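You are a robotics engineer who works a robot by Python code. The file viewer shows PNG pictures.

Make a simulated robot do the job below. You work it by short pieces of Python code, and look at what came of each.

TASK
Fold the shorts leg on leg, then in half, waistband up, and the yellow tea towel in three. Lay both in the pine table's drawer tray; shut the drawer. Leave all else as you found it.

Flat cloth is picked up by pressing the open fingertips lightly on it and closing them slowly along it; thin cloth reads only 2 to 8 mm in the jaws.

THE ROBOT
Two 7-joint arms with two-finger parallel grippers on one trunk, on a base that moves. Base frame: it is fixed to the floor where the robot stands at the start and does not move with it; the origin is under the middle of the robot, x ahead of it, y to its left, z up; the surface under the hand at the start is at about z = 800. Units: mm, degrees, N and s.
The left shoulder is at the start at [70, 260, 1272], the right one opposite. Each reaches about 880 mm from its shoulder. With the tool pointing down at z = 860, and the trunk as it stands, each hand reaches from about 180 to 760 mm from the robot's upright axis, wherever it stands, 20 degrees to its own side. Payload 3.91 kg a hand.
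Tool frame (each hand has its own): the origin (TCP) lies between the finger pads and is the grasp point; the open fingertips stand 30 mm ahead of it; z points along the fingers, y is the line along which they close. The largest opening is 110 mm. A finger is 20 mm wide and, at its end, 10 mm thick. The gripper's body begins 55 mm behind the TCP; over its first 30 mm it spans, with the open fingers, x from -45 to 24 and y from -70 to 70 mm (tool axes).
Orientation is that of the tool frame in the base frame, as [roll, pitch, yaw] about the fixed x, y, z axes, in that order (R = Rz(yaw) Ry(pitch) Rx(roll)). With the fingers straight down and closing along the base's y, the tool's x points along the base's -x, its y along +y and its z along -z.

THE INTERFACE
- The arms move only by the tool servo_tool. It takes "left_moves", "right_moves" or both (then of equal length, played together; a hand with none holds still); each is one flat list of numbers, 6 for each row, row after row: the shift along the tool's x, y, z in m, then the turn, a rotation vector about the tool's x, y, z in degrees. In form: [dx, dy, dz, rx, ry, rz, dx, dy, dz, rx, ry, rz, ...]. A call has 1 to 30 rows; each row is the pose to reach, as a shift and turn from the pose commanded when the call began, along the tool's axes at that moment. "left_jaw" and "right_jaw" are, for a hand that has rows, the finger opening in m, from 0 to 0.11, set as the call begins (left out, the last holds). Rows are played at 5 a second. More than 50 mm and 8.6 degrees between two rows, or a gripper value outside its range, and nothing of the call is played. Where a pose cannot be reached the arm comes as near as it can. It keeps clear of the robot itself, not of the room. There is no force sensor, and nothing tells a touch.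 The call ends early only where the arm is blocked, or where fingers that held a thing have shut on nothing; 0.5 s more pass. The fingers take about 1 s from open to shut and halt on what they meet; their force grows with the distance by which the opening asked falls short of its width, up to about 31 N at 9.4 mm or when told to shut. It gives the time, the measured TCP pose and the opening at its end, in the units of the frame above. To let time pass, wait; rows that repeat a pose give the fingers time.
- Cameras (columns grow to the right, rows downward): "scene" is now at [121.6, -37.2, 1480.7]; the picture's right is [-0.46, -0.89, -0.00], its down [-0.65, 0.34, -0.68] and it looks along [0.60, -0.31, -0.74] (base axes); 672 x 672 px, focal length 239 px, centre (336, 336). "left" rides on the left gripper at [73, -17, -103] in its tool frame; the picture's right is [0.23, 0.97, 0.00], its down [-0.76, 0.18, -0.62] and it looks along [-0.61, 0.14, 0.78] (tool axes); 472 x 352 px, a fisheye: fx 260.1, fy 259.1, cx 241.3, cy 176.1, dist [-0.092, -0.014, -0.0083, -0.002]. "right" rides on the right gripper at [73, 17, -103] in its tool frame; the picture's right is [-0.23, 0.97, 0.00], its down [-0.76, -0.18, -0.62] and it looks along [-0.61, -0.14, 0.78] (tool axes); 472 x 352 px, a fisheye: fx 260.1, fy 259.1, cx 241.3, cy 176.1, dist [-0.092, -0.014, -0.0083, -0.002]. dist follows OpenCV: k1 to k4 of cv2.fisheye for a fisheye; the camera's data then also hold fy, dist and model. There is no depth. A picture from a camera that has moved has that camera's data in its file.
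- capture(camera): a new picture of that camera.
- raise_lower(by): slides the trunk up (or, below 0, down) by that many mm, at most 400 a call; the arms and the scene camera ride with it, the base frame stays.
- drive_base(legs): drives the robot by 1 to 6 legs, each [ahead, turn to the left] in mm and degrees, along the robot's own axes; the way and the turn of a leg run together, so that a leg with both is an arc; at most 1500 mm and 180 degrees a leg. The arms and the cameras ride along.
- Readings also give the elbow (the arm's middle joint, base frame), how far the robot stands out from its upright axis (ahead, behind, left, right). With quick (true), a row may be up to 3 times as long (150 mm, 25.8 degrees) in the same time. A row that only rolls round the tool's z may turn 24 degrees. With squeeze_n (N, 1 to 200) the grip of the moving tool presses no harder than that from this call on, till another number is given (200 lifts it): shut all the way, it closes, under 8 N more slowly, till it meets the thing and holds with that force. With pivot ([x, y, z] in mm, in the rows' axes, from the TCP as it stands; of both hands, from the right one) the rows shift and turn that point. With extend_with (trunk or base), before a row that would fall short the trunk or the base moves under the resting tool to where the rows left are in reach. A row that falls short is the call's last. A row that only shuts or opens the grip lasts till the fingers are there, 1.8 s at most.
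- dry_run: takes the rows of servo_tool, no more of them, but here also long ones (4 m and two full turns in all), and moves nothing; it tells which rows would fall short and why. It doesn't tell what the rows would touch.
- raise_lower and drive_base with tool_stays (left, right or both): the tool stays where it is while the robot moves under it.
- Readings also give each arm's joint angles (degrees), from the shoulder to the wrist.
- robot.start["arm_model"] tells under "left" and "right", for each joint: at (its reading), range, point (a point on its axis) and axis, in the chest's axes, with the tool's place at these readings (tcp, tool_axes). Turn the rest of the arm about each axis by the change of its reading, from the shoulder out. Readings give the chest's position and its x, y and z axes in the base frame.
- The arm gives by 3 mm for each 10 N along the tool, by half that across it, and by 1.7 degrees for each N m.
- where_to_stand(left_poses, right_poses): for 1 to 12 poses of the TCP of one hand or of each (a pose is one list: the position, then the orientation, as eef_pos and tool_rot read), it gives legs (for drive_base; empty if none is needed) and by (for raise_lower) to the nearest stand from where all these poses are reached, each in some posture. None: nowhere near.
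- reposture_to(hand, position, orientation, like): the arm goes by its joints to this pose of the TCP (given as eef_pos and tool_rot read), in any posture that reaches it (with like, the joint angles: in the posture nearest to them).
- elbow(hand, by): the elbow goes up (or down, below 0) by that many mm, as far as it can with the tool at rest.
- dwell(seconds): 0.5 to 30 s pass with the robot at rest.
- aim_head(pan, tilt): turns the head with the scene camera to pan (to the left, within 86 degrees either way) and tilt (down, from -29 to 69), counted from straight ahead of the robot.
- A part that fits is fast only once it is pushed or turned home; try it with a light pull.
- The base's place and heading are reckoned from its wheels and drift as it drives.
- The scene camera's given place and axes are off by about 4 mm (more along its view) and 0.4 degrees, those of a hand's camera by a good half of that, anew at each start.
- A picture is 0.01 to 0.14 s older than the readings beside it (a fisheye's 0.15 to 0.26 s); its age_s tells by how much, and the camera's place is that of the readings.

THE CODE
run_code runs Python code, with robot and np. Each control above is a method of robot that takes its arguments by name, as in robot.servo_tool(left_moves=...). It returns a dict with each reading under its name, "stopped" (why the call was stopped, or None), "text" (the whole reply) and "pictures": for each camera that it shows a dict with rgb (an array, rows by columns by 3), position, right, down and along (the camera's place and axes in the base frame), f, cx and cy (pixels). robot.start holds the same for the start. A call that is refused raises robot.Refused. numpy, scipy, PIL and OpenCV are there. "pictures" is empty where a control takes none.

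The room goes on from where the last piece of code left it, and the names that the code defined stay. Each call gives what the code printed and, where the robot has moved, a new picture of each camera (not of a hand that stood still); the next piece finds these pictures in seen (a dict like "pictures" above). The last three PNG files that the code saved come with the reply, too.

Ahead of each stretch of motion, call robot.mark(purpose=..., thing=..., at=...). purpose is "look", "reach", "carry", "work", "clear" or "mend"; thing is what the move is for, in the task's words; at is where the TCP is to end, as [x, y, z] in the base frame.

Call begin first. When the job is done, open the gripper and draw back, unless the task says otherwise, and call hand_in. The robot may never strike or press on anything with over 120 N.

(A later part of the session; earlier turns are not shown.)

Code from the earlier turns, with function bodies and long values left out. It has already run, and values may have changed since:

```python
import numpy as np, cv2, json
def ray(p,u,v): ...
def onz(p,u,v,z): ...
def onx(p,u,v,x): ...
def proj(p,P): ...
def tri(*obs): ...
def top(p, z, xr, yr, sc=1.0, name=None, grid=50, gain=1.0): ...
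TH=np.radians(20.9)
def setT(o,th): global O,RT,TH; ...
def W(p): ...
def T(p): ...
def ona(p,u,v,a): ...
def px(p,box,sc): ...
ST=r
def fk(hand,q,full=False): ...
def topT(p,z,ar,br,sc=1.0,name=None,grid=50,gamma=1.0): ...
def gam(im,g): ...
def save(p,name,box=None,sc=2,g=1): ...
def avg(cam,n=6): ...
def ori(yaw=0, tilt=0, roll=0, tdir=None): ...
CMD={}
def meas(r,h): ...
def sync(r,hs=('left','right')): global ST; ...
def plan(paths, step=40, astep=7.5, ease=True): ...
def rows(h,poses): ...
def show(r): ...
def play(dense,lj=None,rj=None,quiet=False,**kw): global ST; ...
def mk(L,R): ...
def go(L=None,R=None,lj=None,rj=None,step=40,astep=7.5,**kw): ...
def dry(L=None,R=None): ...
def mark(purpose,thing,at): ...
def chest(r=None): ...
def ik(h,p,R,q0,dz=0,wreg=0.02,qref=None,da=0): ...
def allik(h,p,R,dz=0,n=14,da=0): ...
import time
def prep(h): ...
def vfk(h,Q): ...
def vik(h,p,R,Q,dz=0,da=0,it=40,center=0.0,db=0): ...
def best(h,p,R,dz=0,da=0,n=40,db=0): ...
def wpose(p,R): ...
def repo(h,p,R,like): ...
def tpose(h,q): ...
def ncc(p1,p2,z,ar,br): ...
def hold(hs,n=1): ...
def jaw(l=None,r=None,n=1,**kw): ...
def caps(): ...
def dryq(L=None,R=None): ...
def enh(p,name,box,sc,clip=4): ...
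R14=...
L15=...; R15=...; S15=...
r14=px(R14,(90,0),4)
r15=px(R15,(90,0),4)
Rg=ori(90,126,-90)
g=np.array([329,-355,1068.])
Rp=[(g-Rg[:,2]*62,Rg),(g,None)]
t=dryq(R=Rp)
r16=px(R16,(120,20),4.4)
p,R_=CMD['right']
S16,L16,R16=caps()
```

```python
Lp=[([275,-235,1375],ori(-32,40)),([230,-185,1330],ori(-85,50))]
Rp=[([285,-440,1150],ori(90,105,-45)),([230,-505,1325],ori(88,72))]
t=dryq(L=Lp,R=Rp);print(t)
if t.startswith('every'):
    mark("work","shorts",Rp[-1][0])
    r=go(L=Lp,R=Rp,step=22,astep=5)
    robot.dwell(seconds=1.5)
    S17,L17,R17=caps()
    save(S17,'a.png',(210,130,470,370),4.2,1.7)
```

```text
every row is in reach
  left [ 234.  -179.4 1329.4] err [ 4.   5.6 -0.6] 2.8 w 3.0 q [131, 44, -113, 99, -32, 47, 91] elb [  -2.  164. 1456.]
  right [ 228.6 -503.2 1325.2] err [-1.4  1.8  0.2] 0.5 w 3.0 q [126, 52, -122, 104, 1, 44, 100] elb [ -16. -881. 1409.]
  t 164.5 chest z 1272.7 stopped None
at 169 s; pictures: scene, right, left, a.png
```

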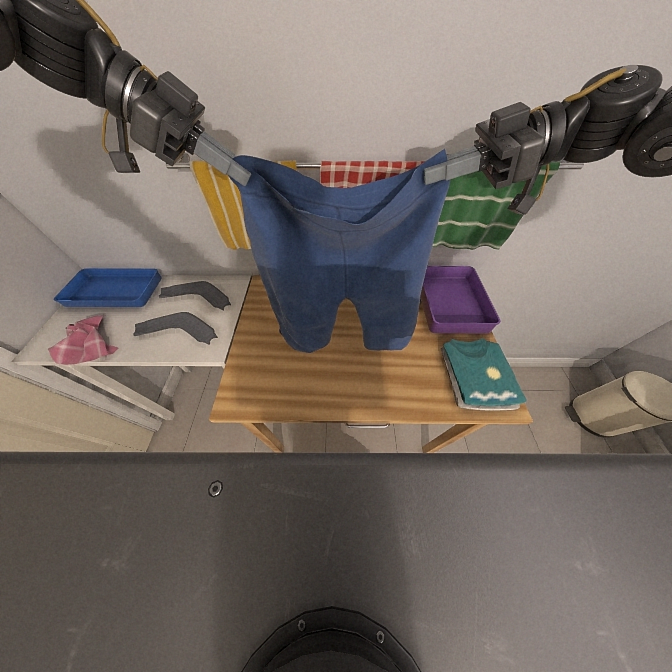

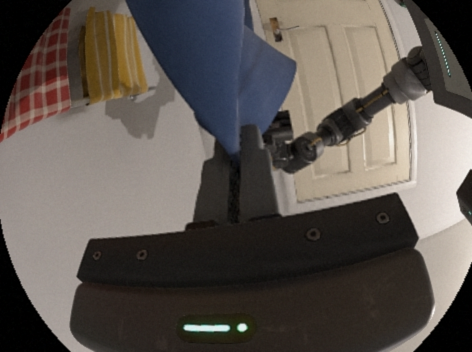

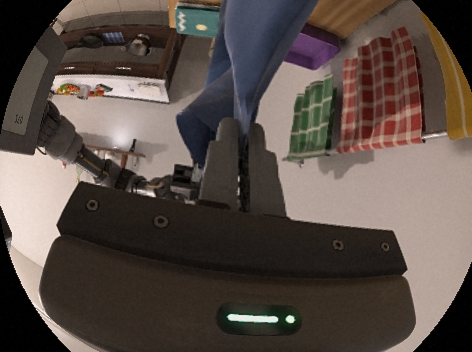

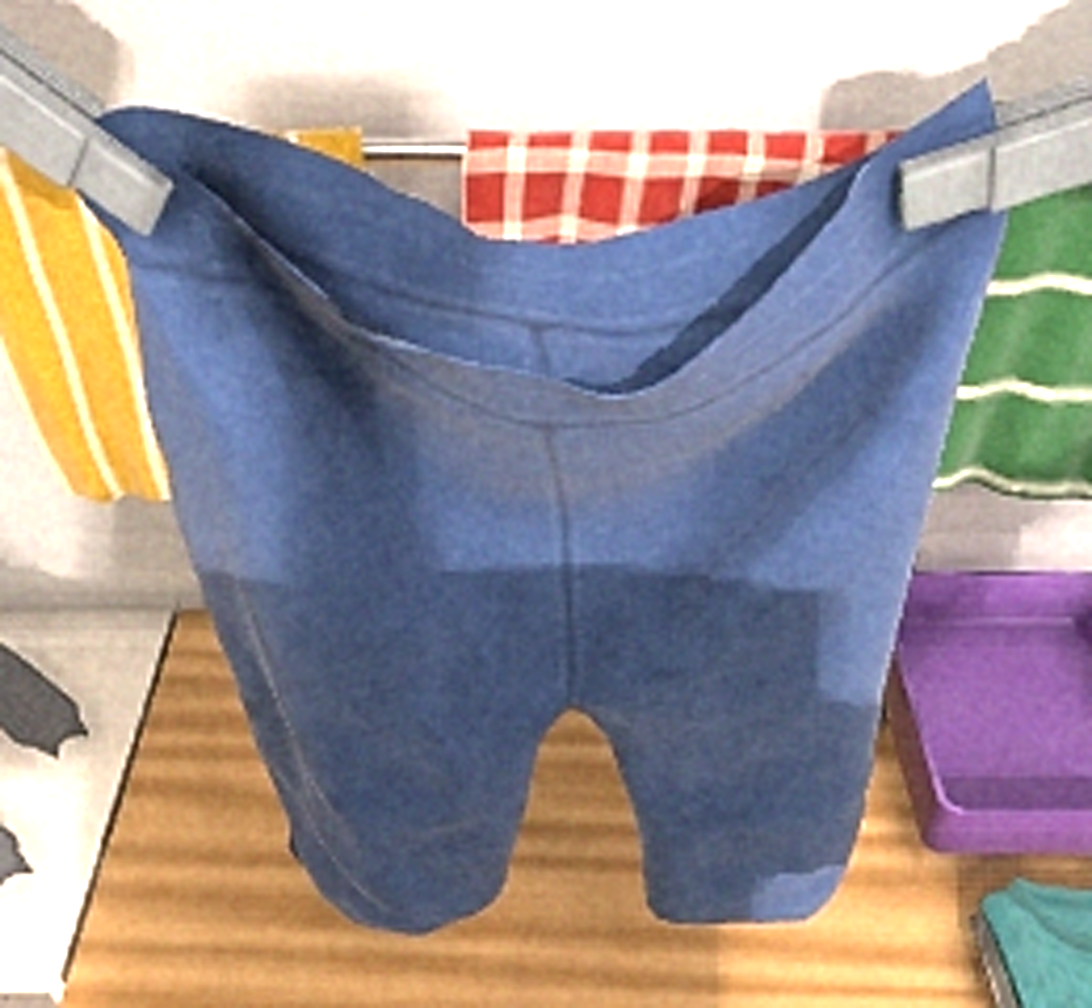

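```python
sync(robot.capture(camera='scene') if False else ST)
s17=px(S17,(210,130),4.2)
for n,q in dict(cL=(95,120),cR=(987,80),crotch=(572,708),hLo=(295,860),hLm=(410,935),hLi=(500,895),hRi=(655,918),hRo=(830,915),sL=(200,575),sR=(918,560),far=(530,243),near=(600,395)).items():
    print(n,[ona(*s17(*q),a).round().tolist() for a in (200,230,260)])
```

```text
cL [[200.0, -203.0, 1347.0], [230.0, -192.0, 1337.0], [260.0, -181.0, 1327.0]]
cR [[200.0, -481.0, 1357.0], [230.0, -492.0, 1348.0], [260.0, -504.0, 1339.0]]
crotch [[200.0, -362.0, 1082.0], [230.0, -364.0, 1051.0], [260.0, -366.0, 1020.0]]
hLo [[200.0, -188.0, 943.0], [230.0, -176.0, 901.0], [260.0, -164.0, 859.0]]
hLm [[200.0, -253.0, 849.0], [230.0, -246.0, 799.0], [260.0, -239.0, 750.0]]
hLi [[200.0, -319.0, 901.0], [230.0, -318.0, 856.0], [260.0, -316.0, 810.0]]
hRi [[200.0, -428.0, 871.0], [230.0, -435.0, 823.0], [260.0, -442.0, 776.0]]
hRo [[200.0, -550.0, 875.0], [230.0, -567.0, 827.0], [260.0, -584.0, 779.0]]
sL [[200.0, -188.0, 1170.0], [230.0, -176.0, 1146.0], [260.0, -164.0, 1122.0]]
sR [[200.0, -516.0, 1177.0], [230.0, -531.0, 1154.0], [260.0, -545.0, 1130.0]]
far [[200.0, -340.0, 1311.0], [230.0, -340.0, 1298.0], [260.0, -340.0, 1285.0]]
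near [[200.0, -367.0, 1256.0], [230.0, -370.0, 1239.0], [260.0, -372.0, 1222.0]]
at 169 s; pictures: none, as the robot has not moved
```

```python
t0=time.time()
for dz in(-80,0,80,150):
    print('dz',dz)
    for x in(300,360,450,550,620,680,720):
        row=''
        for y in range(250,-501,-50):
            p=[-300+x,-340+y,835];b1=best('right',p,ori(120),dz,n=14)
            b2=best('right',p,ori(90,25),dz,n=14)
            row+=' %2s/%2s'%('--' if b1 is None else int(b1[1]),'--' if b2 is None else int(b2[1]))
        print('  x',x,row)
print('  y    ',' '.join('%5d'%y for y in range(250,-501,-50)),time.time()-t0)
```

```text
dz -80
  x 300  --/ 0 --/ 6 --/12  0/19  6/19 12/12 14/ 7  8/ 4  3/ 2  0/ 2  0/ 3  0/ 7  2/11  6/18 12/25 19/30
  x 360  --/ 1 --/ 9 --/16  4/23 10/26 17/22 18/17 17/14 14/12 11/12 10/14 10/17 13/21 16/18 19/26 20/22
  x 450  --/ 0 --/ 9 --/17  5/19 13/25 17/27 18/31 --/31 17/27 16/30 16/23 16/28 15/25  9/25 16/23 21/17
  x 550  --/-- --/ 1 --/12 --/21  9/28 16/34 16/24 17/24 17/26 17/24 16/28 16/22 15/21 15/24 18/20 20/17
  x 620  --/-- --/-- --/ 0 --/10  0/20  4/28 14/28 15/26 15/29 16/29 15/24 15/27 16/20 17/21 16/21 15/ 7
  x 680  --/-- --/-- --/-- --/-- --/ 7  4/14 10/21 13/29 17/31 14/23 13/24 15/25 18/16 14/ 4 16/ 9 23/--
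  x 720  --/-- --/-- --/-- --/-- --/-- --/-- --/10 10/ 5 12/17 19/17 19/21 21/20 23/-- 20/-- --/-- --/--
dz 0
  x 300  --/ 2 --/ 9  1/15  2/23  8/29 14/23 --/ 3 15/15 14/14 12/14 11/15 11/18 13/22 17/28 22/34 27/34
  x 360  --/ 2 --/10  2/18  4/24 11/30 --/27 16/27 16/24 --/23 16/23 16/24 17/27 17/31 19/36 20/37 23/34
  x 450  --/-- --/ 8 --/17  5/24 12/31 16/28 17/30 17/35 17/33 17/29 17/39 18/35 18/35  9/29 20/29 20/34
  x 550  --/-- --/-- --/ 8  0/18  6/26 15/33 --/25 17/27 17/27 18/33 18/30 19/31 19/30 18/28 20/21 19/21
  x 620  --/-- --/-- --/-- --/ 4  1/10  8/23 12/31 18/33 17/34 17/31 18/30 16/18 19/ 8 19/27 19/17 22/11
  x 680  --/-- --/-- --/-- --/-- --/-- --/ 5 --/13 12/21  0/22 19/22 24/23 28/24 28/18 27/-- 19/-- --/--
  x 720  --/-- --/-- --/-- --/-- --/-- --/-- --/-- --/-- --/-- --/-- --/-- --/-- --/-- --/-- --/-- --/--
dz 80
  x 300  --/ 4 --/11  5/19  8/27 11/33 14/36 15/32 15/25 16/28 17/28 19/29 21/32 27/35 30/40 34/46 38/30
  x 360  --/ 2 --/ 5  2/17  8/26 12/33 15/39 16/39 18/35 17/23 19/35 19/37 22/39 15/43 27/45 23/27 33/33
  x 450  --/-- --/ 5 --/15  4/22 12/29 17/37 18/40 18/42 20/36 20/42 21/42 23/39 25/41 29/29 25/32 29/37
  x 550  --/-- --/-- --/ 0 --/11  6/21 11/29 18/25 20/39 21/27 21/35 26/40 11/37 28/23 25/31 26/28 27/20
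  x 620  --/-- --/-- --/-- --/-- --/ 3  2/13 12/20 18/29 20/21 16/35 17/32 26/25 23/25 32/20 34/-- 17/--
  x 680  --/-- --/-- --/-- --/-- --/-- --/-- --/-- --/-- --/-- --/--  8/-- --/-- --/-- --/-- --/-- --/--
  x 720  --/-- --/-- --/-- --/-- --/-- --/-- --/-- --/-- --/-- --/-- --/-- --/-- --/-- --/-- --/-- --/--
dz 150
  x 300  --/ 2 --/11  4/19 10/26 15/31 20/35 22/45 22/42 23/41 24/41 25/42 32/44 30/48 42/53 44/51 46/52
  x 360  --/-- --/ 8  1/17  6/25 14/32 19/39 21/46 25/24 23/49 25/48 24/36 30/50 33/47 37/50 42/50 44/49
  x 450  --/-- --/-- --/ 9  4/17  9/26 18/34 24/40 21/45 25/38 27/45 23/32 27/44 30/36 33/46 28/24 35/40
  x 550  --/-- --/-- --/-- --/-- --/ 9  9/20 10/28 22/35 27/40 26/41 26/41 26/40 30/28 30/29 39/10 31/--
  x 620  --/-- --/-- --/-- --/-- --/-- --/-- --/-- --/-- 16/12 21/14 22/-- 27/-- 23/-- --/-- --/-- --/--
  x 680  --/-- --/-- --/-- --/-- --/-- --/-- --/-- --/-- --/-- --/-- --/-- --/-- --/-- --/-- --/-- --/--
  x 720  --/-- --/-- --/-- --/-- --/-- --/-- --/-- --/-- --/-- --/-- --/-- --/-- --/-- --/-- --/-- --/--
  y       250   200   150   100    50     0   -50  -100  -150  -200  -250  -300  -350  -400  -450  -500 14.403318166732788
at 169 s; pictures: none, as the robot has not moved
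```

```python
def two(a,z,bc=-350,w=340,yaw=80,tl=50,tr=62): return ([a,bc+w/2,z],ori(-yaw,tl)),([a,bc-w/2,z],ori(yaw,tr))
wp=[two(20,1290,yaw=85,tl=48,tr=60),two(15,1160,yaw=85,tl=48,tr=60),two(200,950,yaw=75,tl=48,tr=55),two(330,870,yaw=62,tl=46,tr=48),two(430,848,yaw=55,tl=46,tr=46,w=334)]
Lp=[w[0] for w in wp];Rp=[w[1] for w in wp]
dry(L=Lp,R=Rp);
for dz in (0,-60):
    print(best('left',*Lp[-1],dz),best('right',*Rp[-1],dz))
    print(best('left',[460,-180,848],Lp[-1][1],dz),best('right',[460,-520,848],Rp[-1][1],dz))
```

```text
left hand would fall short: row 2, 3 (row 2: joint 1, 3, 4 at its end (1 is at the shoulder); short by 128.0 mm and 0.0 degrees; another posture of the arm reaches the last pose; with extend_with the robot looks for a place from which the rows are in reach)
right hand would fall short: row 1, 2, 3 (row 1: joint 4 at its end (1 is at the shoulder); short by 8.0 mm and 0.0 degrees; another posture of the arm reaches the last pose; with extend_with the robot looks for a place from which the rows are in reach)
(array([ 69.08602499,  21.45098801, -98.85911218,  47.86700662,
       -23.06284673,  16.82941722,  67.39841291]), np.float64(44.45098801343424), array([ 109.66307597,   30.28313055, 1138.4074722 ])) (array([  69.68302009,   22.60995263, -101.03370483,   47.02723138,
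        -21.7235973 ,   19.58799309,   67.83397918]), np.float64(45.02723137741393), array([ 106.20932138, -717.2081301 , 1141.92170468]))
(array([ 68.30521133,  11.40809437, -93.22015529,  23.91254619,
       -30.58539696,  27.34178427,  56.61640743]), np.float64(21.912546189582795), array([ 121.40810645,  -35.12989859, 1131.60553598])) (array([  70.62749688,   14.38354364, -110.11346472,   29.30503799,
        -16.25575199,   31.9081954 ,   73.44699956]), np.float64(27.305037989248206), array([ 118.942261  , -665.66168837, 1138.78250662]))
(array([ 71.13025646,  25.87946721, -87.51867204,  57.01432376,
       -34.45569659,   9.87942798,  64.15458685]), np.float64(48.87946720518157), array([ 107.39568284,   57.71248039, 1099.3675723 ])) (array([ 73.00487455,  27.32954685, -92.67889856,  56.788361  ,
       -31.37481572,  13.56850452,  66.19345966]), np.float64(50.329546849153004), array([ 104.28046157, -746.02384011, 1109.04302685]))
(array([ 73.95072096,  19.9260751 , -93.64908198,  43.44092268,
       -32.23828324,  19.149366  ,  64.35990018]), np.float64(41.4409226754501), array([ 123.36780731,   20.24515898, 1109.41731871])) (array([ 74.44394394,  20.97684611, -95.49168106,  42.32580551,
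       -31.43937435,  22.03284173,  64.19405147]), np.float64(40.325805506035586), array([ 119.97008688, -706.5086536 , 1112.25547705]))
at 171 s; pictures: scene
```

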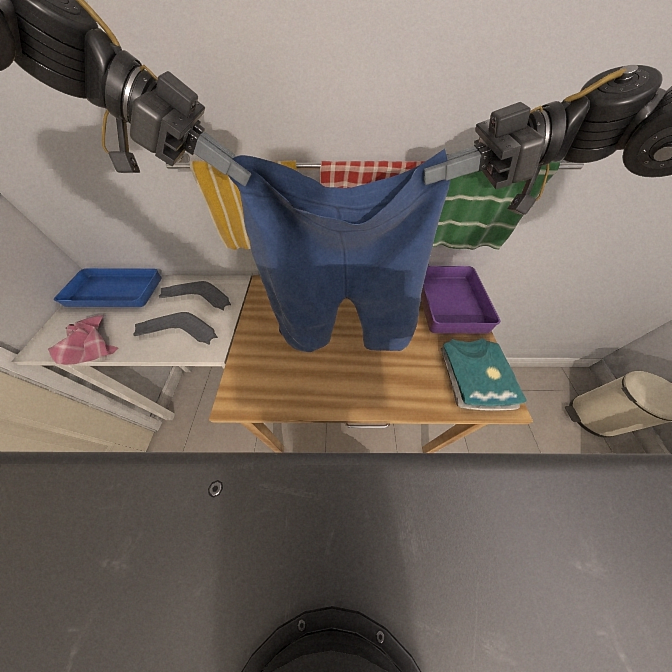

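```python
for a0,yaw,tl,tr in((30,98,60,65),(45,98,55,62),(60,95,55,62),(20,105,60,65)):
    wp=[two(a0,1290,yaw=yaw,tl=tl,tr=tr),two(a0+5,1190,yaw=yaw,tl=tl,tr=tr),two(200,960,yaw=80,tl=50,tr=55),two(330,870,yaw=62,tl=46,tr=48),two(430,848,yaw=55,tl=46,tr=46,w=334)]
    Lp=[w[0] for w in wp];Rp=[w[1] for w in wp]
    print(a0,yaw,dryq(L=Lp,R=Rp))
```

```text
30 98 every row is in reach
45 98 every row is in reach
60 95 every row is in reach
20 105 every row is in reach
at 171 s; pictures: scene
```

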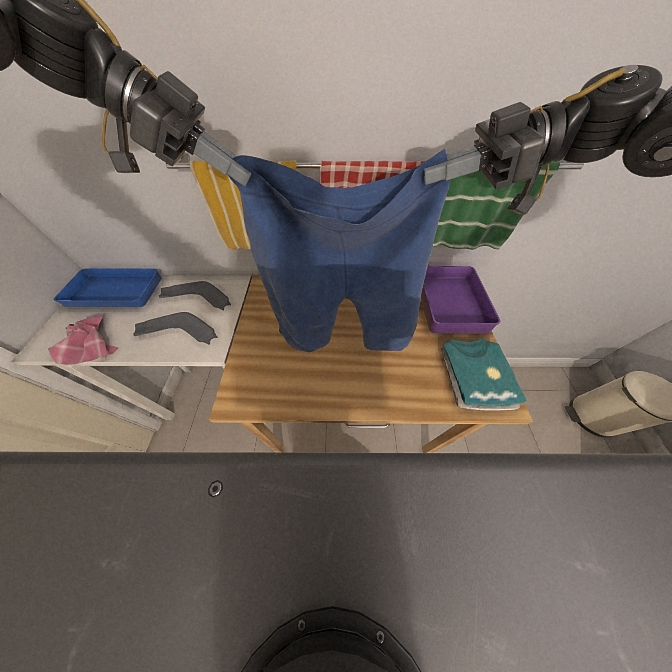

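```python
for a0,yaw in((-15,112),(-5,108),(5,106),(20,105)):
    wp=[two(a0,1310,yaw=yaw,tl=58,tr=65,w=346),two(a0+5,1170,yaw=yaw,tl=58,tr=65,w=346),two(200,960,yaw=80,tl=50,tr=55,w=343),two(330,870,yaw=62,tl=46,tr=48),two(430,848,yaw=55,tl=46,tr=46,w=334)]
    Lp=[w[0] for w in wp];Rp=[w[1] for w in wp]
    t=dryq(L=Lp,R=Rp);print(a0,yaw,t)
    if t.startswith('every'):break
mark("work","shorts",Rp[0][0])
r=go(L=Lp[:1],R=Rp[:1],step=20,astep=4)
robot.dwell(seconds=1)
S18=robot.capture(camera='scene')['pictures']['scene']
save(S18,'a.png',(100,150,560,470),2.4,1.6)
```

```text
-15 112 every row is in reach
  left [ -14.3 -178.1 1311.1] err [ 0.7 -1.1  1.1] 0.4 w 3.0 q [134, 64, -104, 138, -19, 50, 102] elb [ -85.  249. 1398.]
  right [ -16.1 -522.7 1310.5] err [-1.1  0.3  0.5] 0.2 w 3.0 q [140, 70, -119, 138, -10, 53, 99] elb [-119. -944. 1384.]
  t 174.9 chest z 1271.3 stopped None
at 178 s; pictures: scene, right, left, a.png
```

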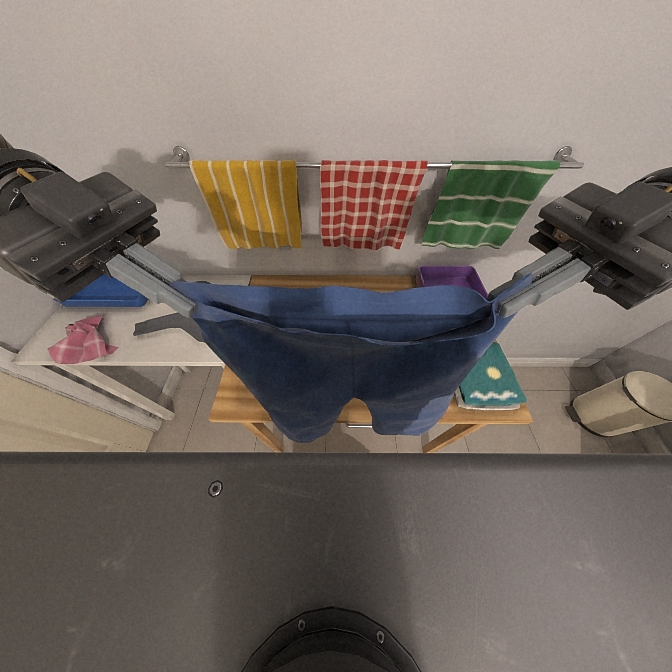

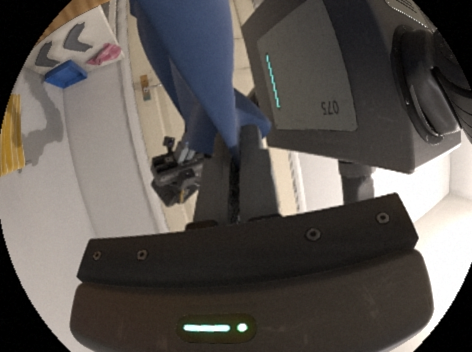

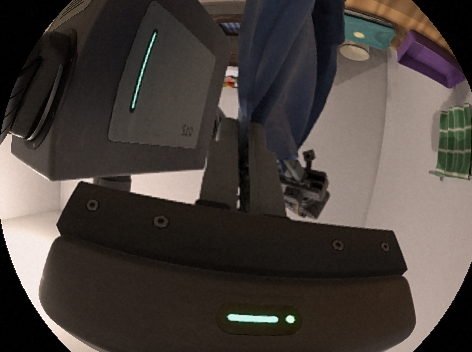

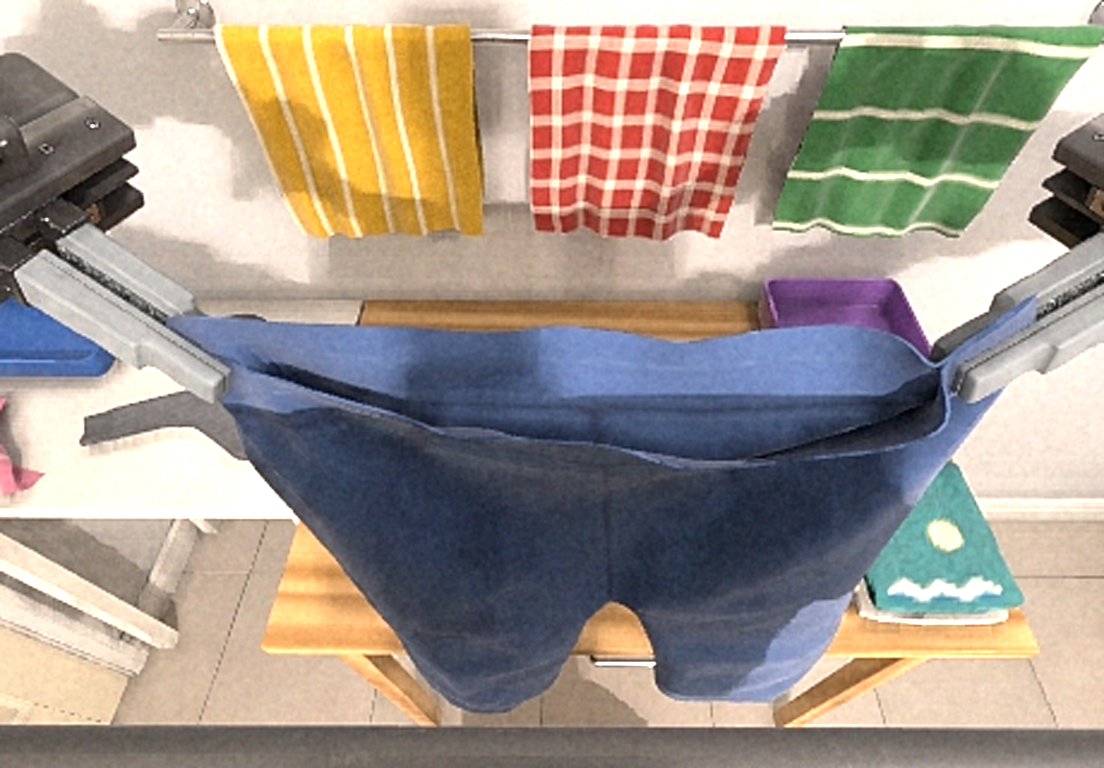

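```python
wp=[two(-10,1180,yaw=112,tl=58,tr=65,w=352),two(190,965,yaw=82,tl=50,tr=55,w=352),two(330,875,yaw=64,tl=46,tr=48,w=346),two(425,852,yaw=58,tl=46,tr=46,w=343)]
Lp=[w[0] for w in wp];Rp=[w[1] for w in wp]
t=dryq(L=Lp,R=Rp);print(t)
if t.startswith('every'):
    mark("work","shorts",Rp[-1][0])
    r=go(L=Lp,R=Rp,step=[28,28,24,18],astep=5)
    S19,L19,R19=caps()
    topT(S19,808,(-60,560),(-720,0),1.6,'a.png',50,1.3)
```

```text
every row is in reach
  left [ 422.9 -178.6  851.7] err [-2.1 -0.1 -0.3] 0.2 w 3.0 q [75, 22, -116, 51, -10, 22, 79] elb [ 116.   35. 1163.]
  right [ 424.7 -522.9  851.5] err [-0.3 -1.4 -0.5] 0.3 w 3.4 q [75, 23, -118, 50, -9, 24, 79] elb [ 112. -722. 1164.]
  t 188.2 chest z 1271.6 stopped None
at 189 s; pictures: scene, right, left, a.png
```

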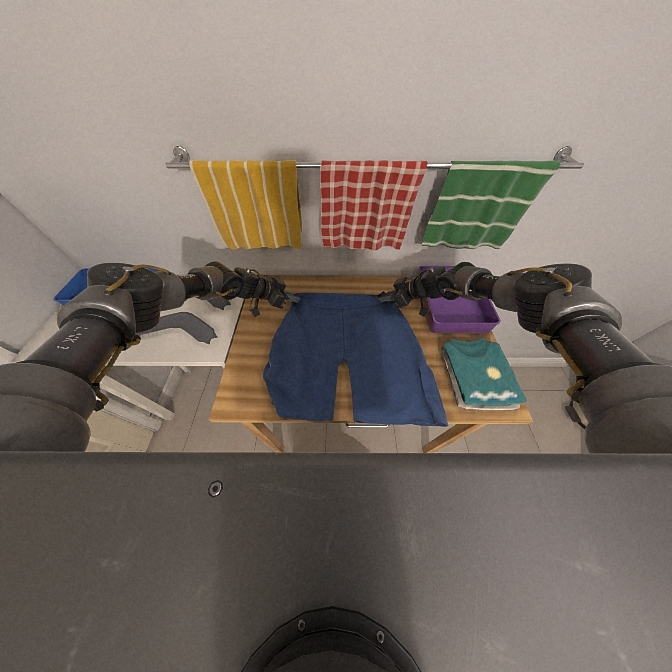

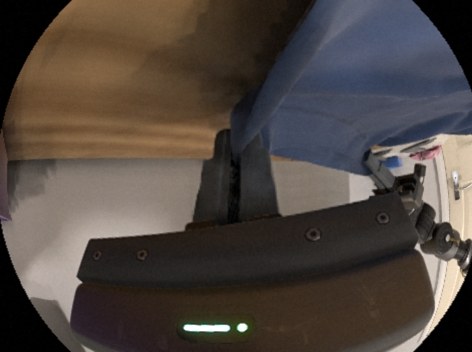

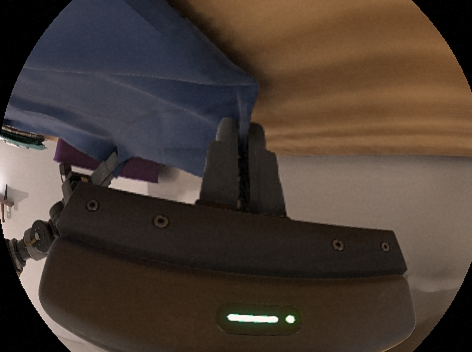

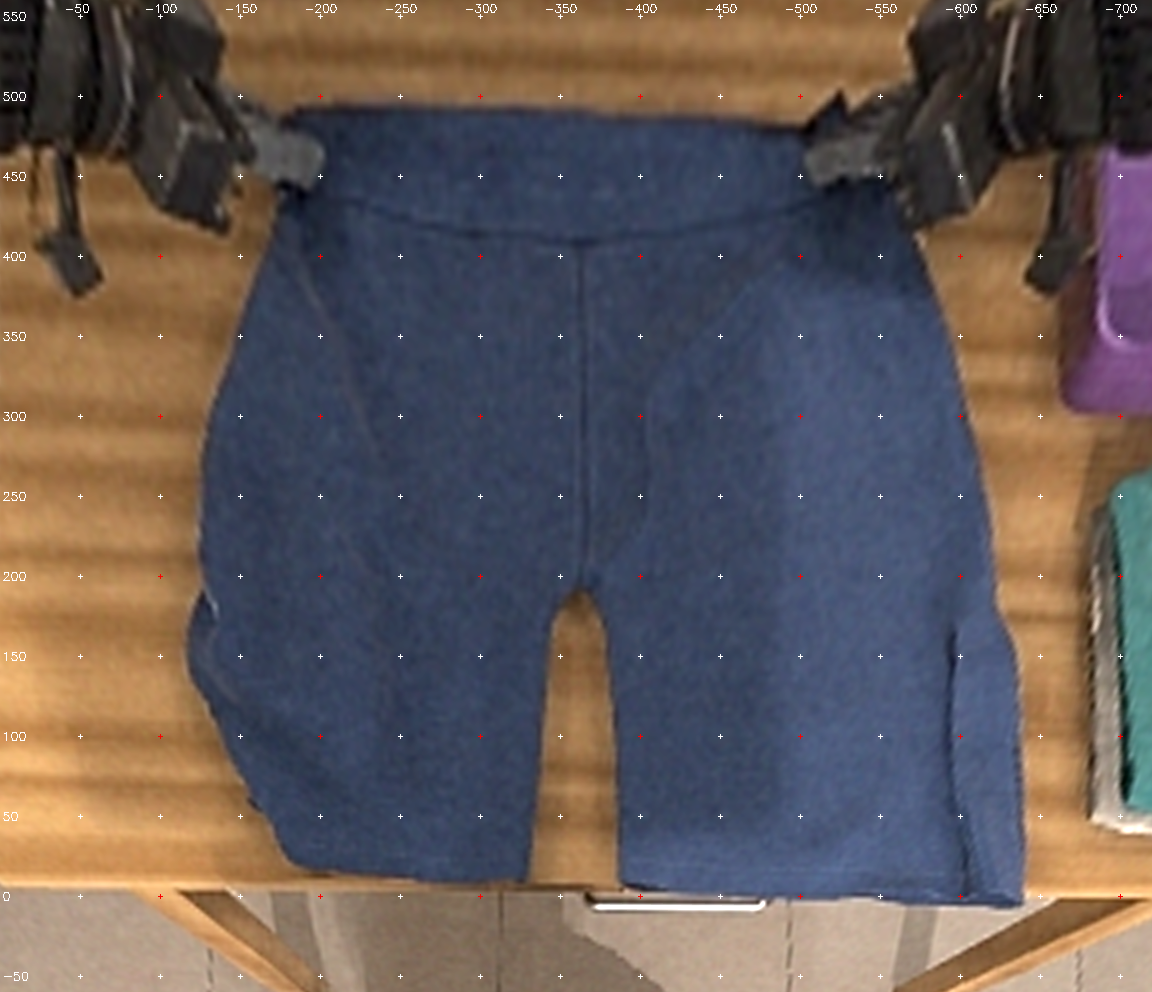

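```python
mark("clear","shorts",[380,-500,960])
jaw(l=34,r=34,quiet=True)
pl,Rl=CMD['left'];pr,Rr=CMD['right']
r=go(L=[(pl-Rl[:,2]*45+[8,0,8],None),([280,-130,965],ori(-75,20))],R=[(pr-Rr[:,2]*45+[8,0,12],None),([330,-500,975],ori(60,25))],step=[20,35])
mark("reach","shorts' left side",[400,-190,900])
r=robot.drive_base(legs=[[42,13]]);sync(r);show(r);print(T([*r['robot x, y, heading'][:2],0]),r['robot x, y, heading'][2]-np.degrees(TH))
S20,L20,R20=avg('scene',3),avg('left',2),avg('right',2)
topT(S20,808,(-60,560),(-720,0),1.6,'a.png',50,1.3)
```

```text
left [ 278.9 -129.7  964.4] err [-1.1  0.3 -0.6] 0.2 w 34.2 q [102, 33, -125, 94, -41, 13, 79] elb [ 100.  105. 1324.]
  right [ 329.9 -501.2  975.2] err [-0.1 -1.2  0.2] 0.3 w 34.2 q [100, 27, -122, 87, -38, 9, 95] elb [ 117. -747. 1316.]
  t 192.6 chest z 1271.5 stopped None
  left [ 2.584e+02 -9.000e-01  9.650e+02] err [0. 0. 0.] 0.0 w 34.2 q [102, 33, -125, 94, -41, 13, 79] elb [  32.  188. 1323.]
  right [ 392.1 -350.4  975.7] err [0. 0. 0.] 0.0 w 34.2 q [100, 27, -122, 87, -38, 9, 94] elb [ 240. -638. 1316.]
  t 194.4 chest z 1271.6 stopped None
[-257.2124392  -336.40536726    0.        ] 13.078843995974214
at 194 s; pictures: scene, right, left, a.png
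```

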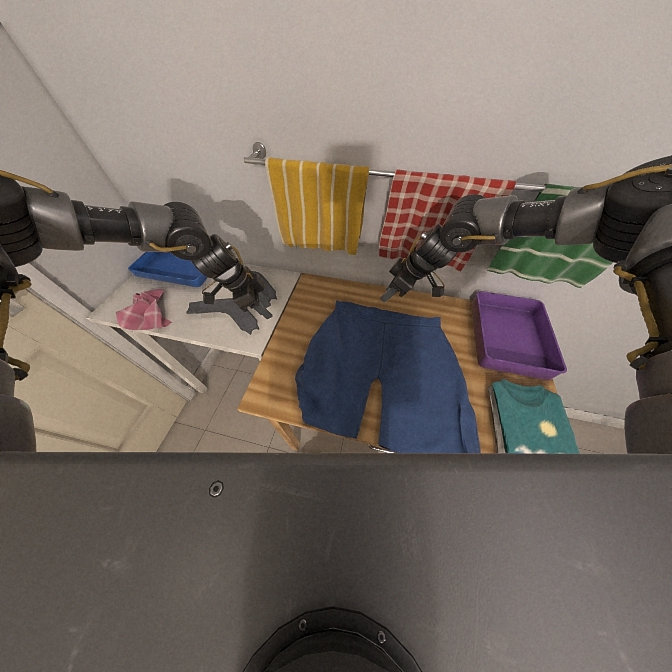

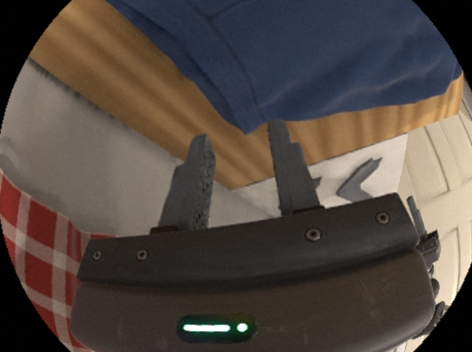

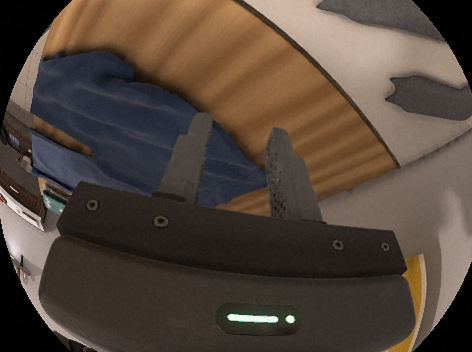

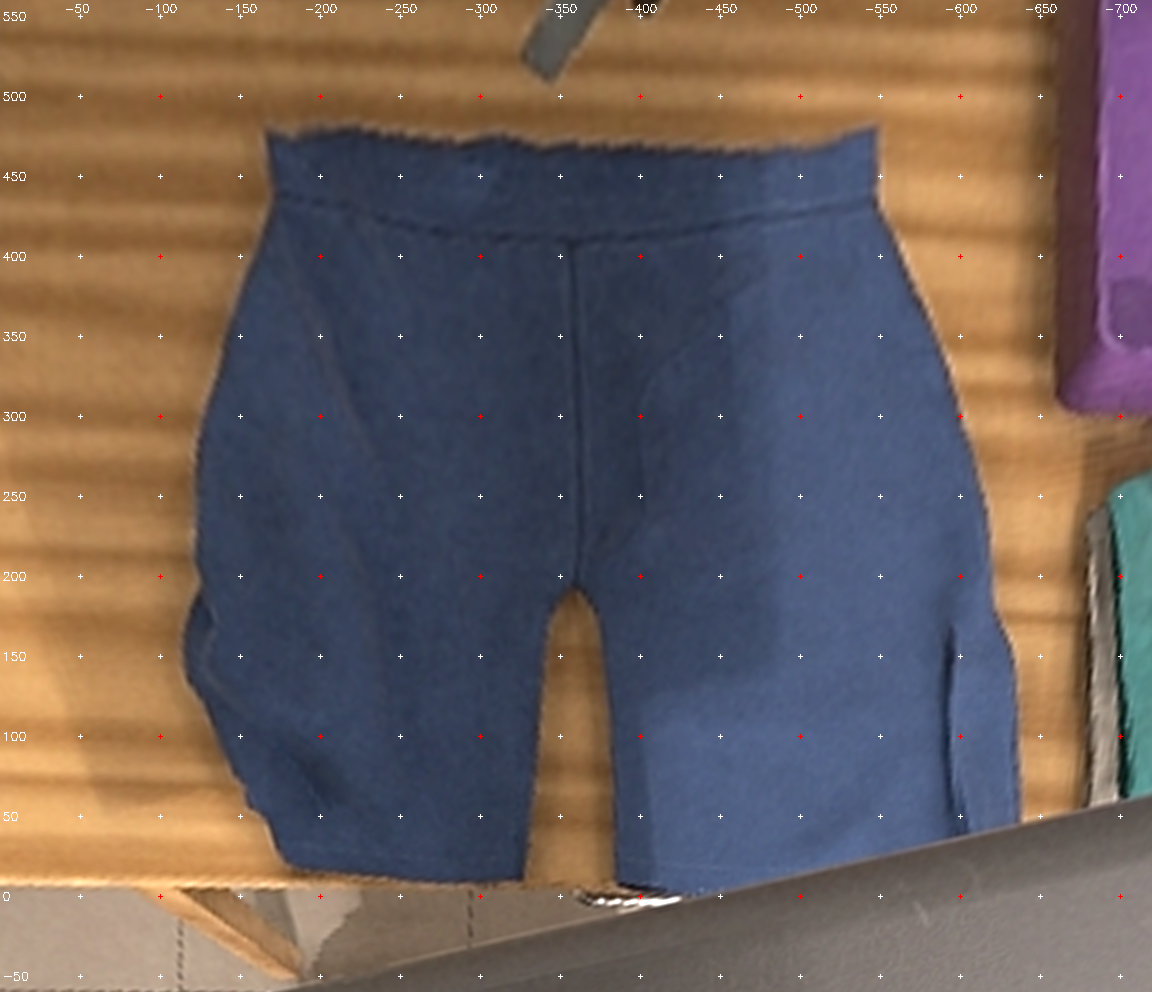

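```python
save(L20,'a.png',(20,30,230,200),5.5,2.0)
topT(R20,806,(250,560),(-400,-60),3,'b.png',50,1.5)
for yawL in(0,180):
  for yawR in (0,180):
    Lp=[([50,-172,900],ori(-90 if yawL else -40,0)),([50,-172,833],ori(-179 if yawL else 0))]
    Rp=[([405,-175,900],ori(115 if yawR else 25,28,tdir=15)),([415,-178,834],ori(179 if yawR else 0,28,tdir=0))]
    print(yawL,yawR,dryq(L=Lp,R=Rp))
print(dryq(L=[([50,-172,900],ori(-40,10,tdir=0)),([50,-172,833],ori(0,20))]))
for yaw in (0,180):
    print(best('left',[50,-172,833],ori(yaw)),'\n',best('right',[415,-178,834],ori(yaw,28,tdir=0)))
```

```text
0 0 left hand would fall short: row 2 (row 2: joint 5, 7 at its end (1 is at the shoulder); short by 24.0 mm and 15.0 degrees; another posture of the arm reaches the last pos
0 180 left hand would fall short: row 2 (row 2: joint 5, 7 at its end (1 is at the shoulder); short by 23.0 mm and 15.0 degrees; another posture of the arm reaches the last pos
180 0 every row is in reach
180 180 every row is in reach
left hand would fall short: row 2 (row 2: joint 5, 7 at its end (1 is at the shoulder); short by 53.0 mm and 33.0 degrees; another posture of the arm reaches the last pos
(array([  86.75121767,    2.21114067, -129.77366505,  118.72174511,
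        -55.0591859 ,  -20.92907957, -171.86731508]), np.float64(0.13268492281557087), array([ 122.67648998,    9.75306392, 1230.67317683])) 
 (array([ 54.56661005,  -9.72346392, -52.44438896,  39.11085716,
       -29.66414509, -65.42179607,  89.02475521]), np.float64(13.27653608199659), array([ 152.96104214, -417.10538125, 1073.34323157]))
(array([  79.4135308 ,    7.29572845, -118.72239523,  118.03842275,
        -67.63995861,  -23.09750377,    5.92244455]), np.float64(16.36004139218923), array([ 108.41412966,   37.5853329 , 1187.74074711])) 
 (array([ 56.04562935,  -9.80675155, -54.72178073,  37.56950731,
       -33.10461422, -63.50476199, -86.40168983]), np.float64(13.193248445021682), array([ 156.82499312, -414.93598727, 1080.77104829]))
at 194 s; pictures: scene, a.png, b.png
```

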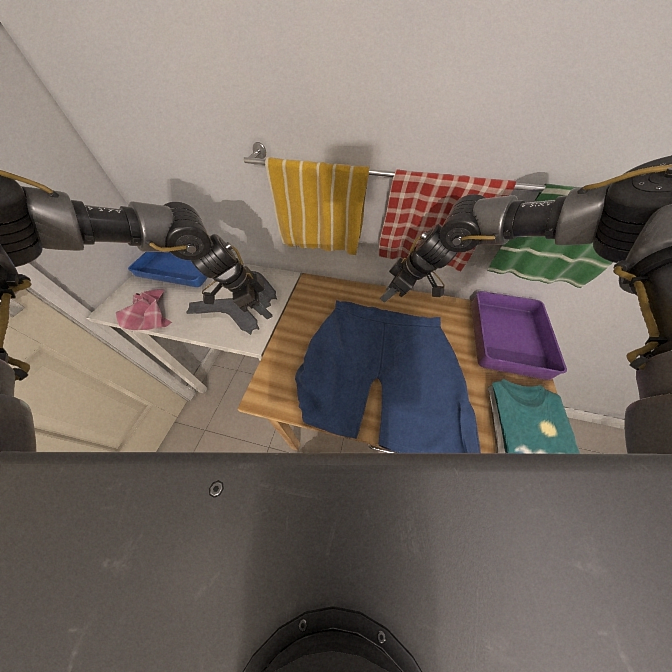

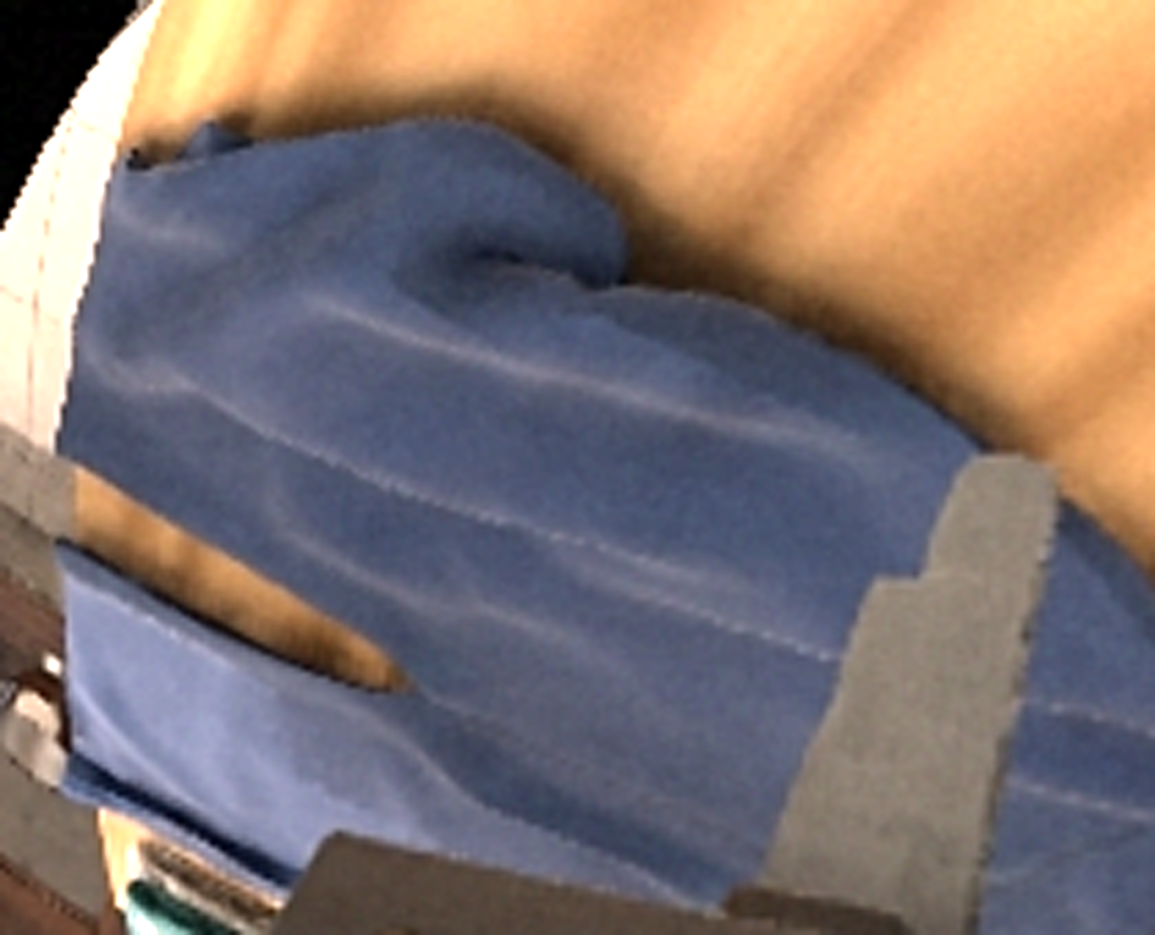

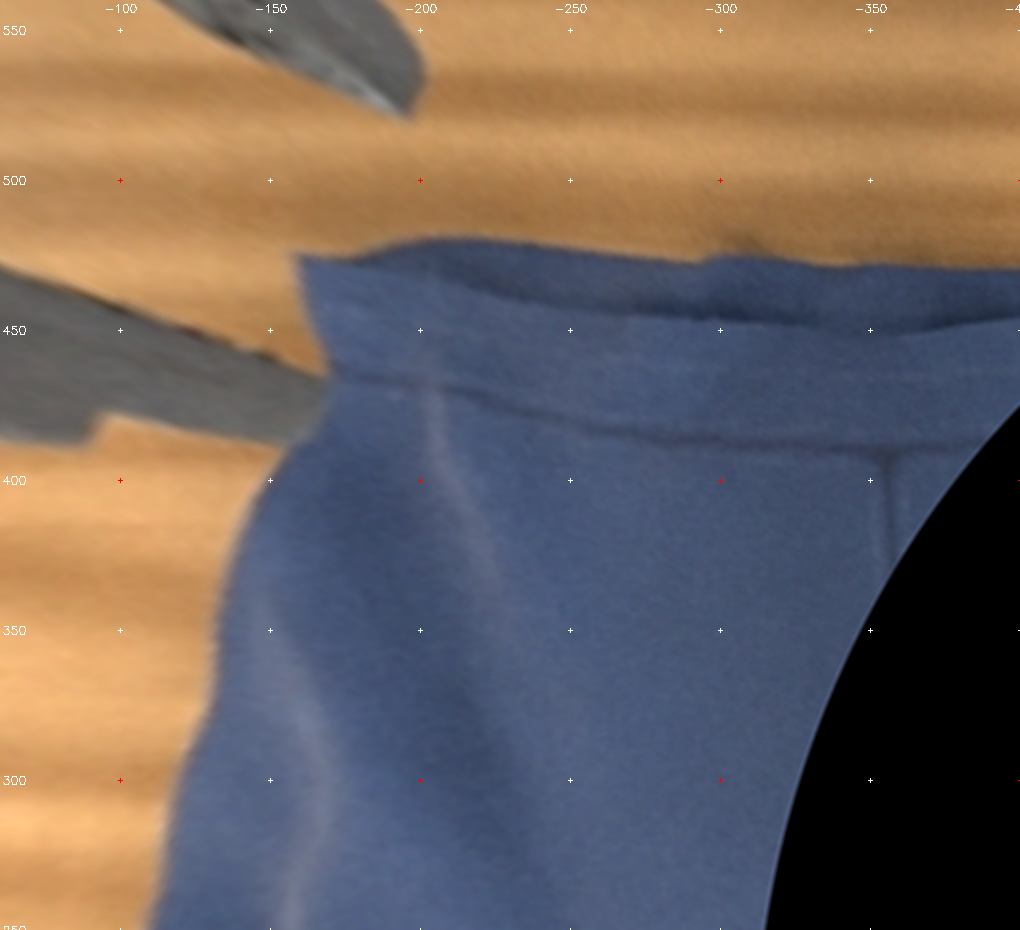

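```python
Lp=[([95,-115,895],ori(-125,15))]
Rp=[([395,-185,905],ori(10,28,tdir=5))]
t=dryq(L=Lp,R=Rp);print(t)
if t.startswith('every'):
    mark("reach","shorts' left side",Rp[0][0])
    r=go(L=Lp,R=Rp,lj=64,rj=60,step=30,astep=7)
    S21,L21,R21=avg('scene',2),avg('left',4),avg('right',3)
    save(L21,'a.png',(120,20,380,220),4.5,2.0)
    topT(R21,806,(340,540),(-280,-80),4,'b.png',25,1.5)
    topT(L21,812,(-20,220),(-300,-60),4,'c.png',25,1.7)
```

```text
every row is in reach
  left [  94.9 -113.8  894.4] err [-0.1  1.2 -0.6] 0.3 w 64.2 q [95, 22, -126, 116, -47, 1, 41] elb [  78.  132. 1282.]
  right [ 395.1 -184.5  904.8] err [ 0.1  0.5 -0.2] 0.2 w 60.4 q [84, -9, -110, 53, -62, -20, 156] elb [ 207. -406. 1221.]
  t 197.1 chest z 1270.7 stopped None
at 197 s; pictures: scene, right, left, a.png, b.png, c.png
```

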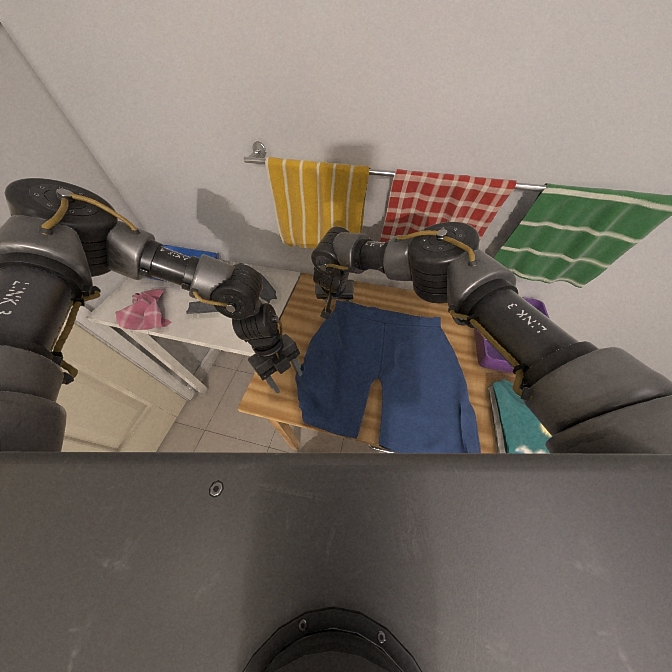

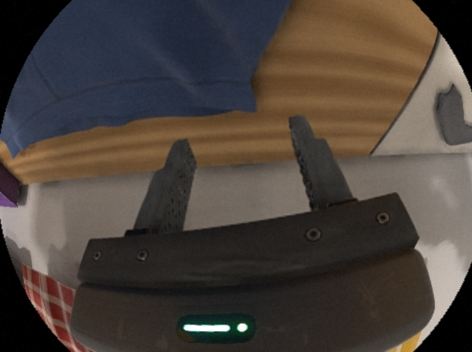

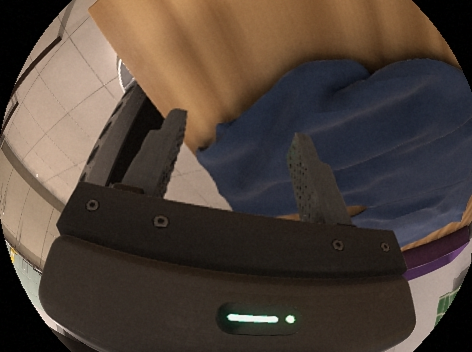

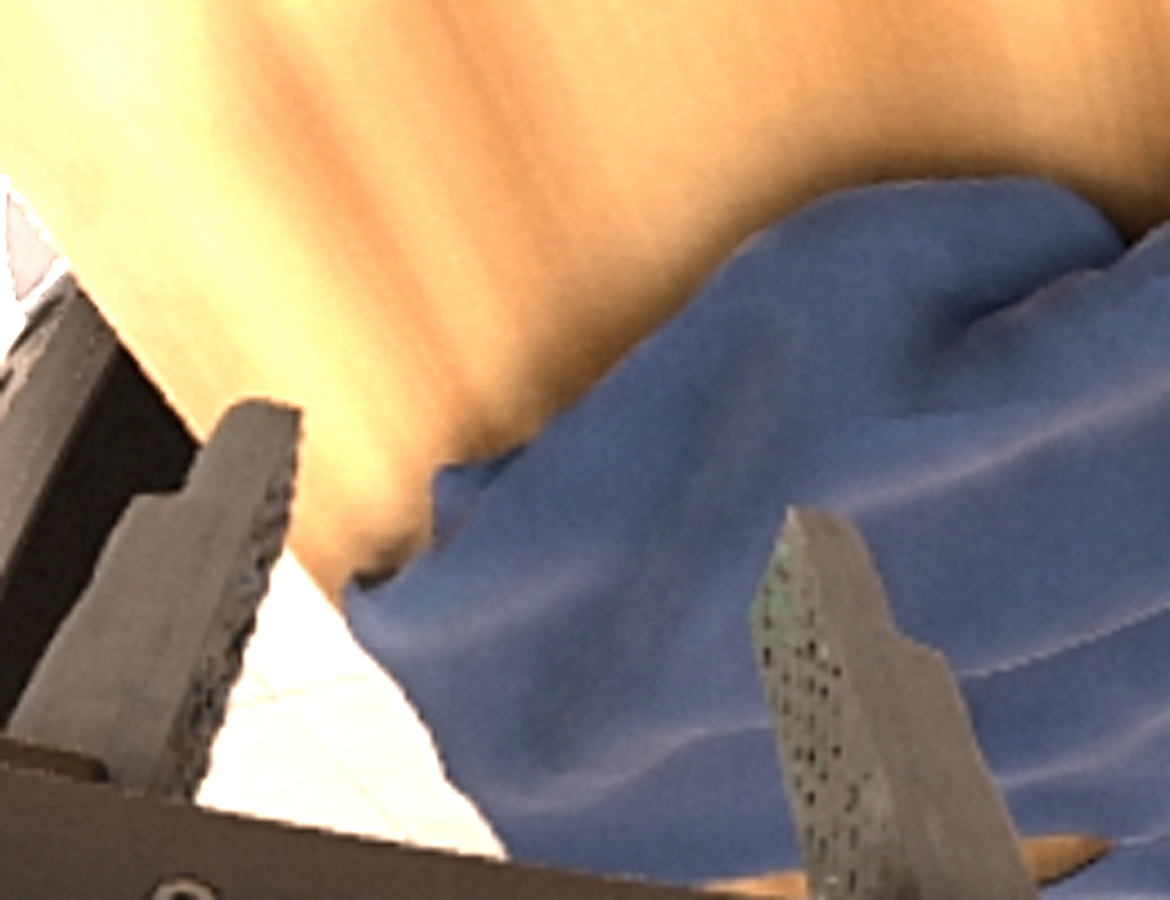

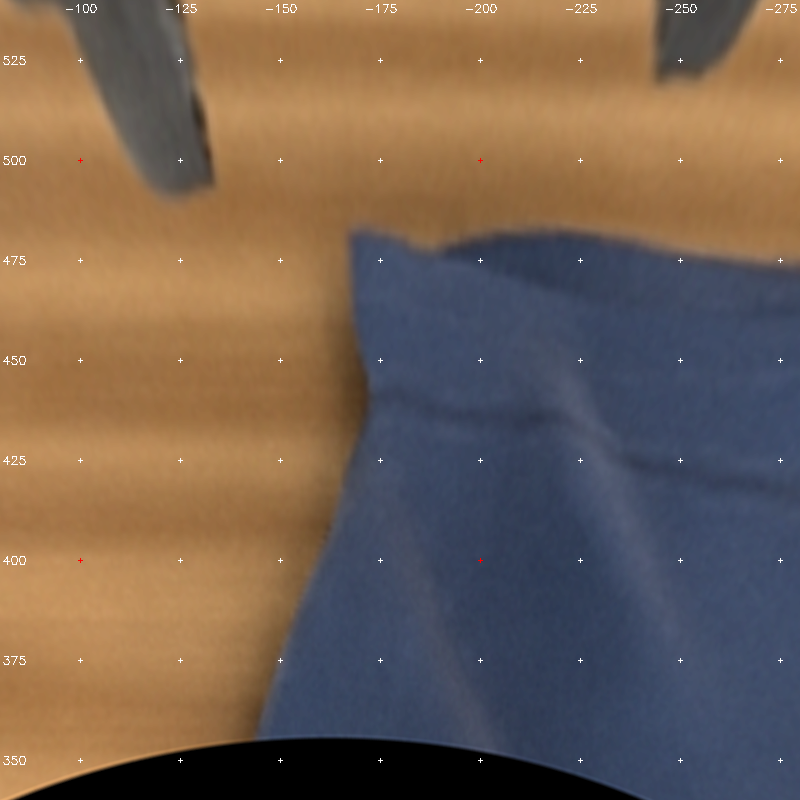

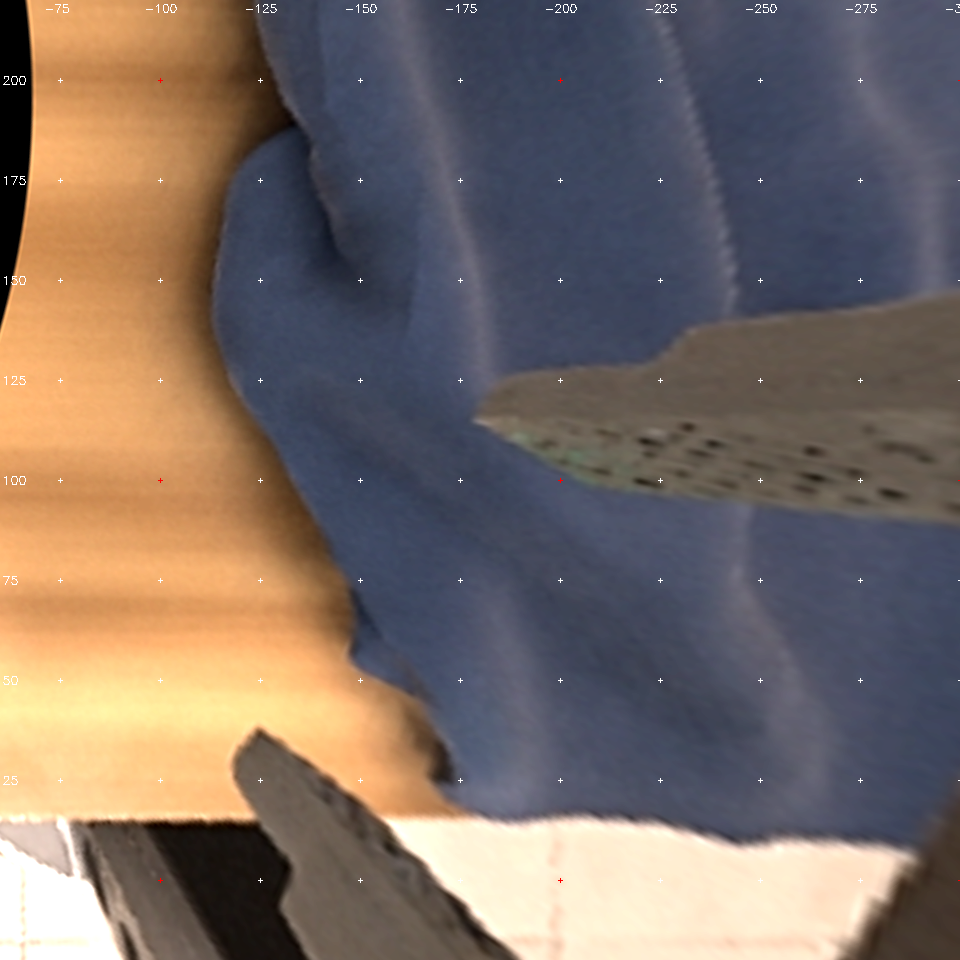

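```python
Lp=[([50,-170,865],ori(-160,0)),([50,-170,832],None)]
Rp=[([430,-193,866],ori(3,30,tdir=3)),([434,-193,833],None)]
t=dryq(L=Lp,R=Rp);print(t)
if t.startswith('every'):
    mark("reach","shorts' left side",Rp[1][0])
    r=go(L=Lp,R=Rp,step=[25,9],astep=7)
    S22,L22,R22=caps()
    save(L22,'a.png',(120,40,380,220),4,2.0)
    save(R22,'b.png',(110,40,370,230),4,2.0)
```

```text
every row is in reach
  left [  49.7 -169.5  832.9] err [-0.3  0.5  0.9] 0.2 w 64.2 q [86, 3, -128, 119, -57, -21, 28] elb [ 121.   17. 1225.]
  right [ 433.8 -192.9  834.1] err [-0.2  0.1  1.1] 0.3 w 60.0 q [72, -15, -108, 26, -51, -20, 141] elb [ 172. -375. 1153.]
  t 199.5 chest z 1270.9 stopped None
at 200 s; pictures: scene, right, left, a.png, b.png
```

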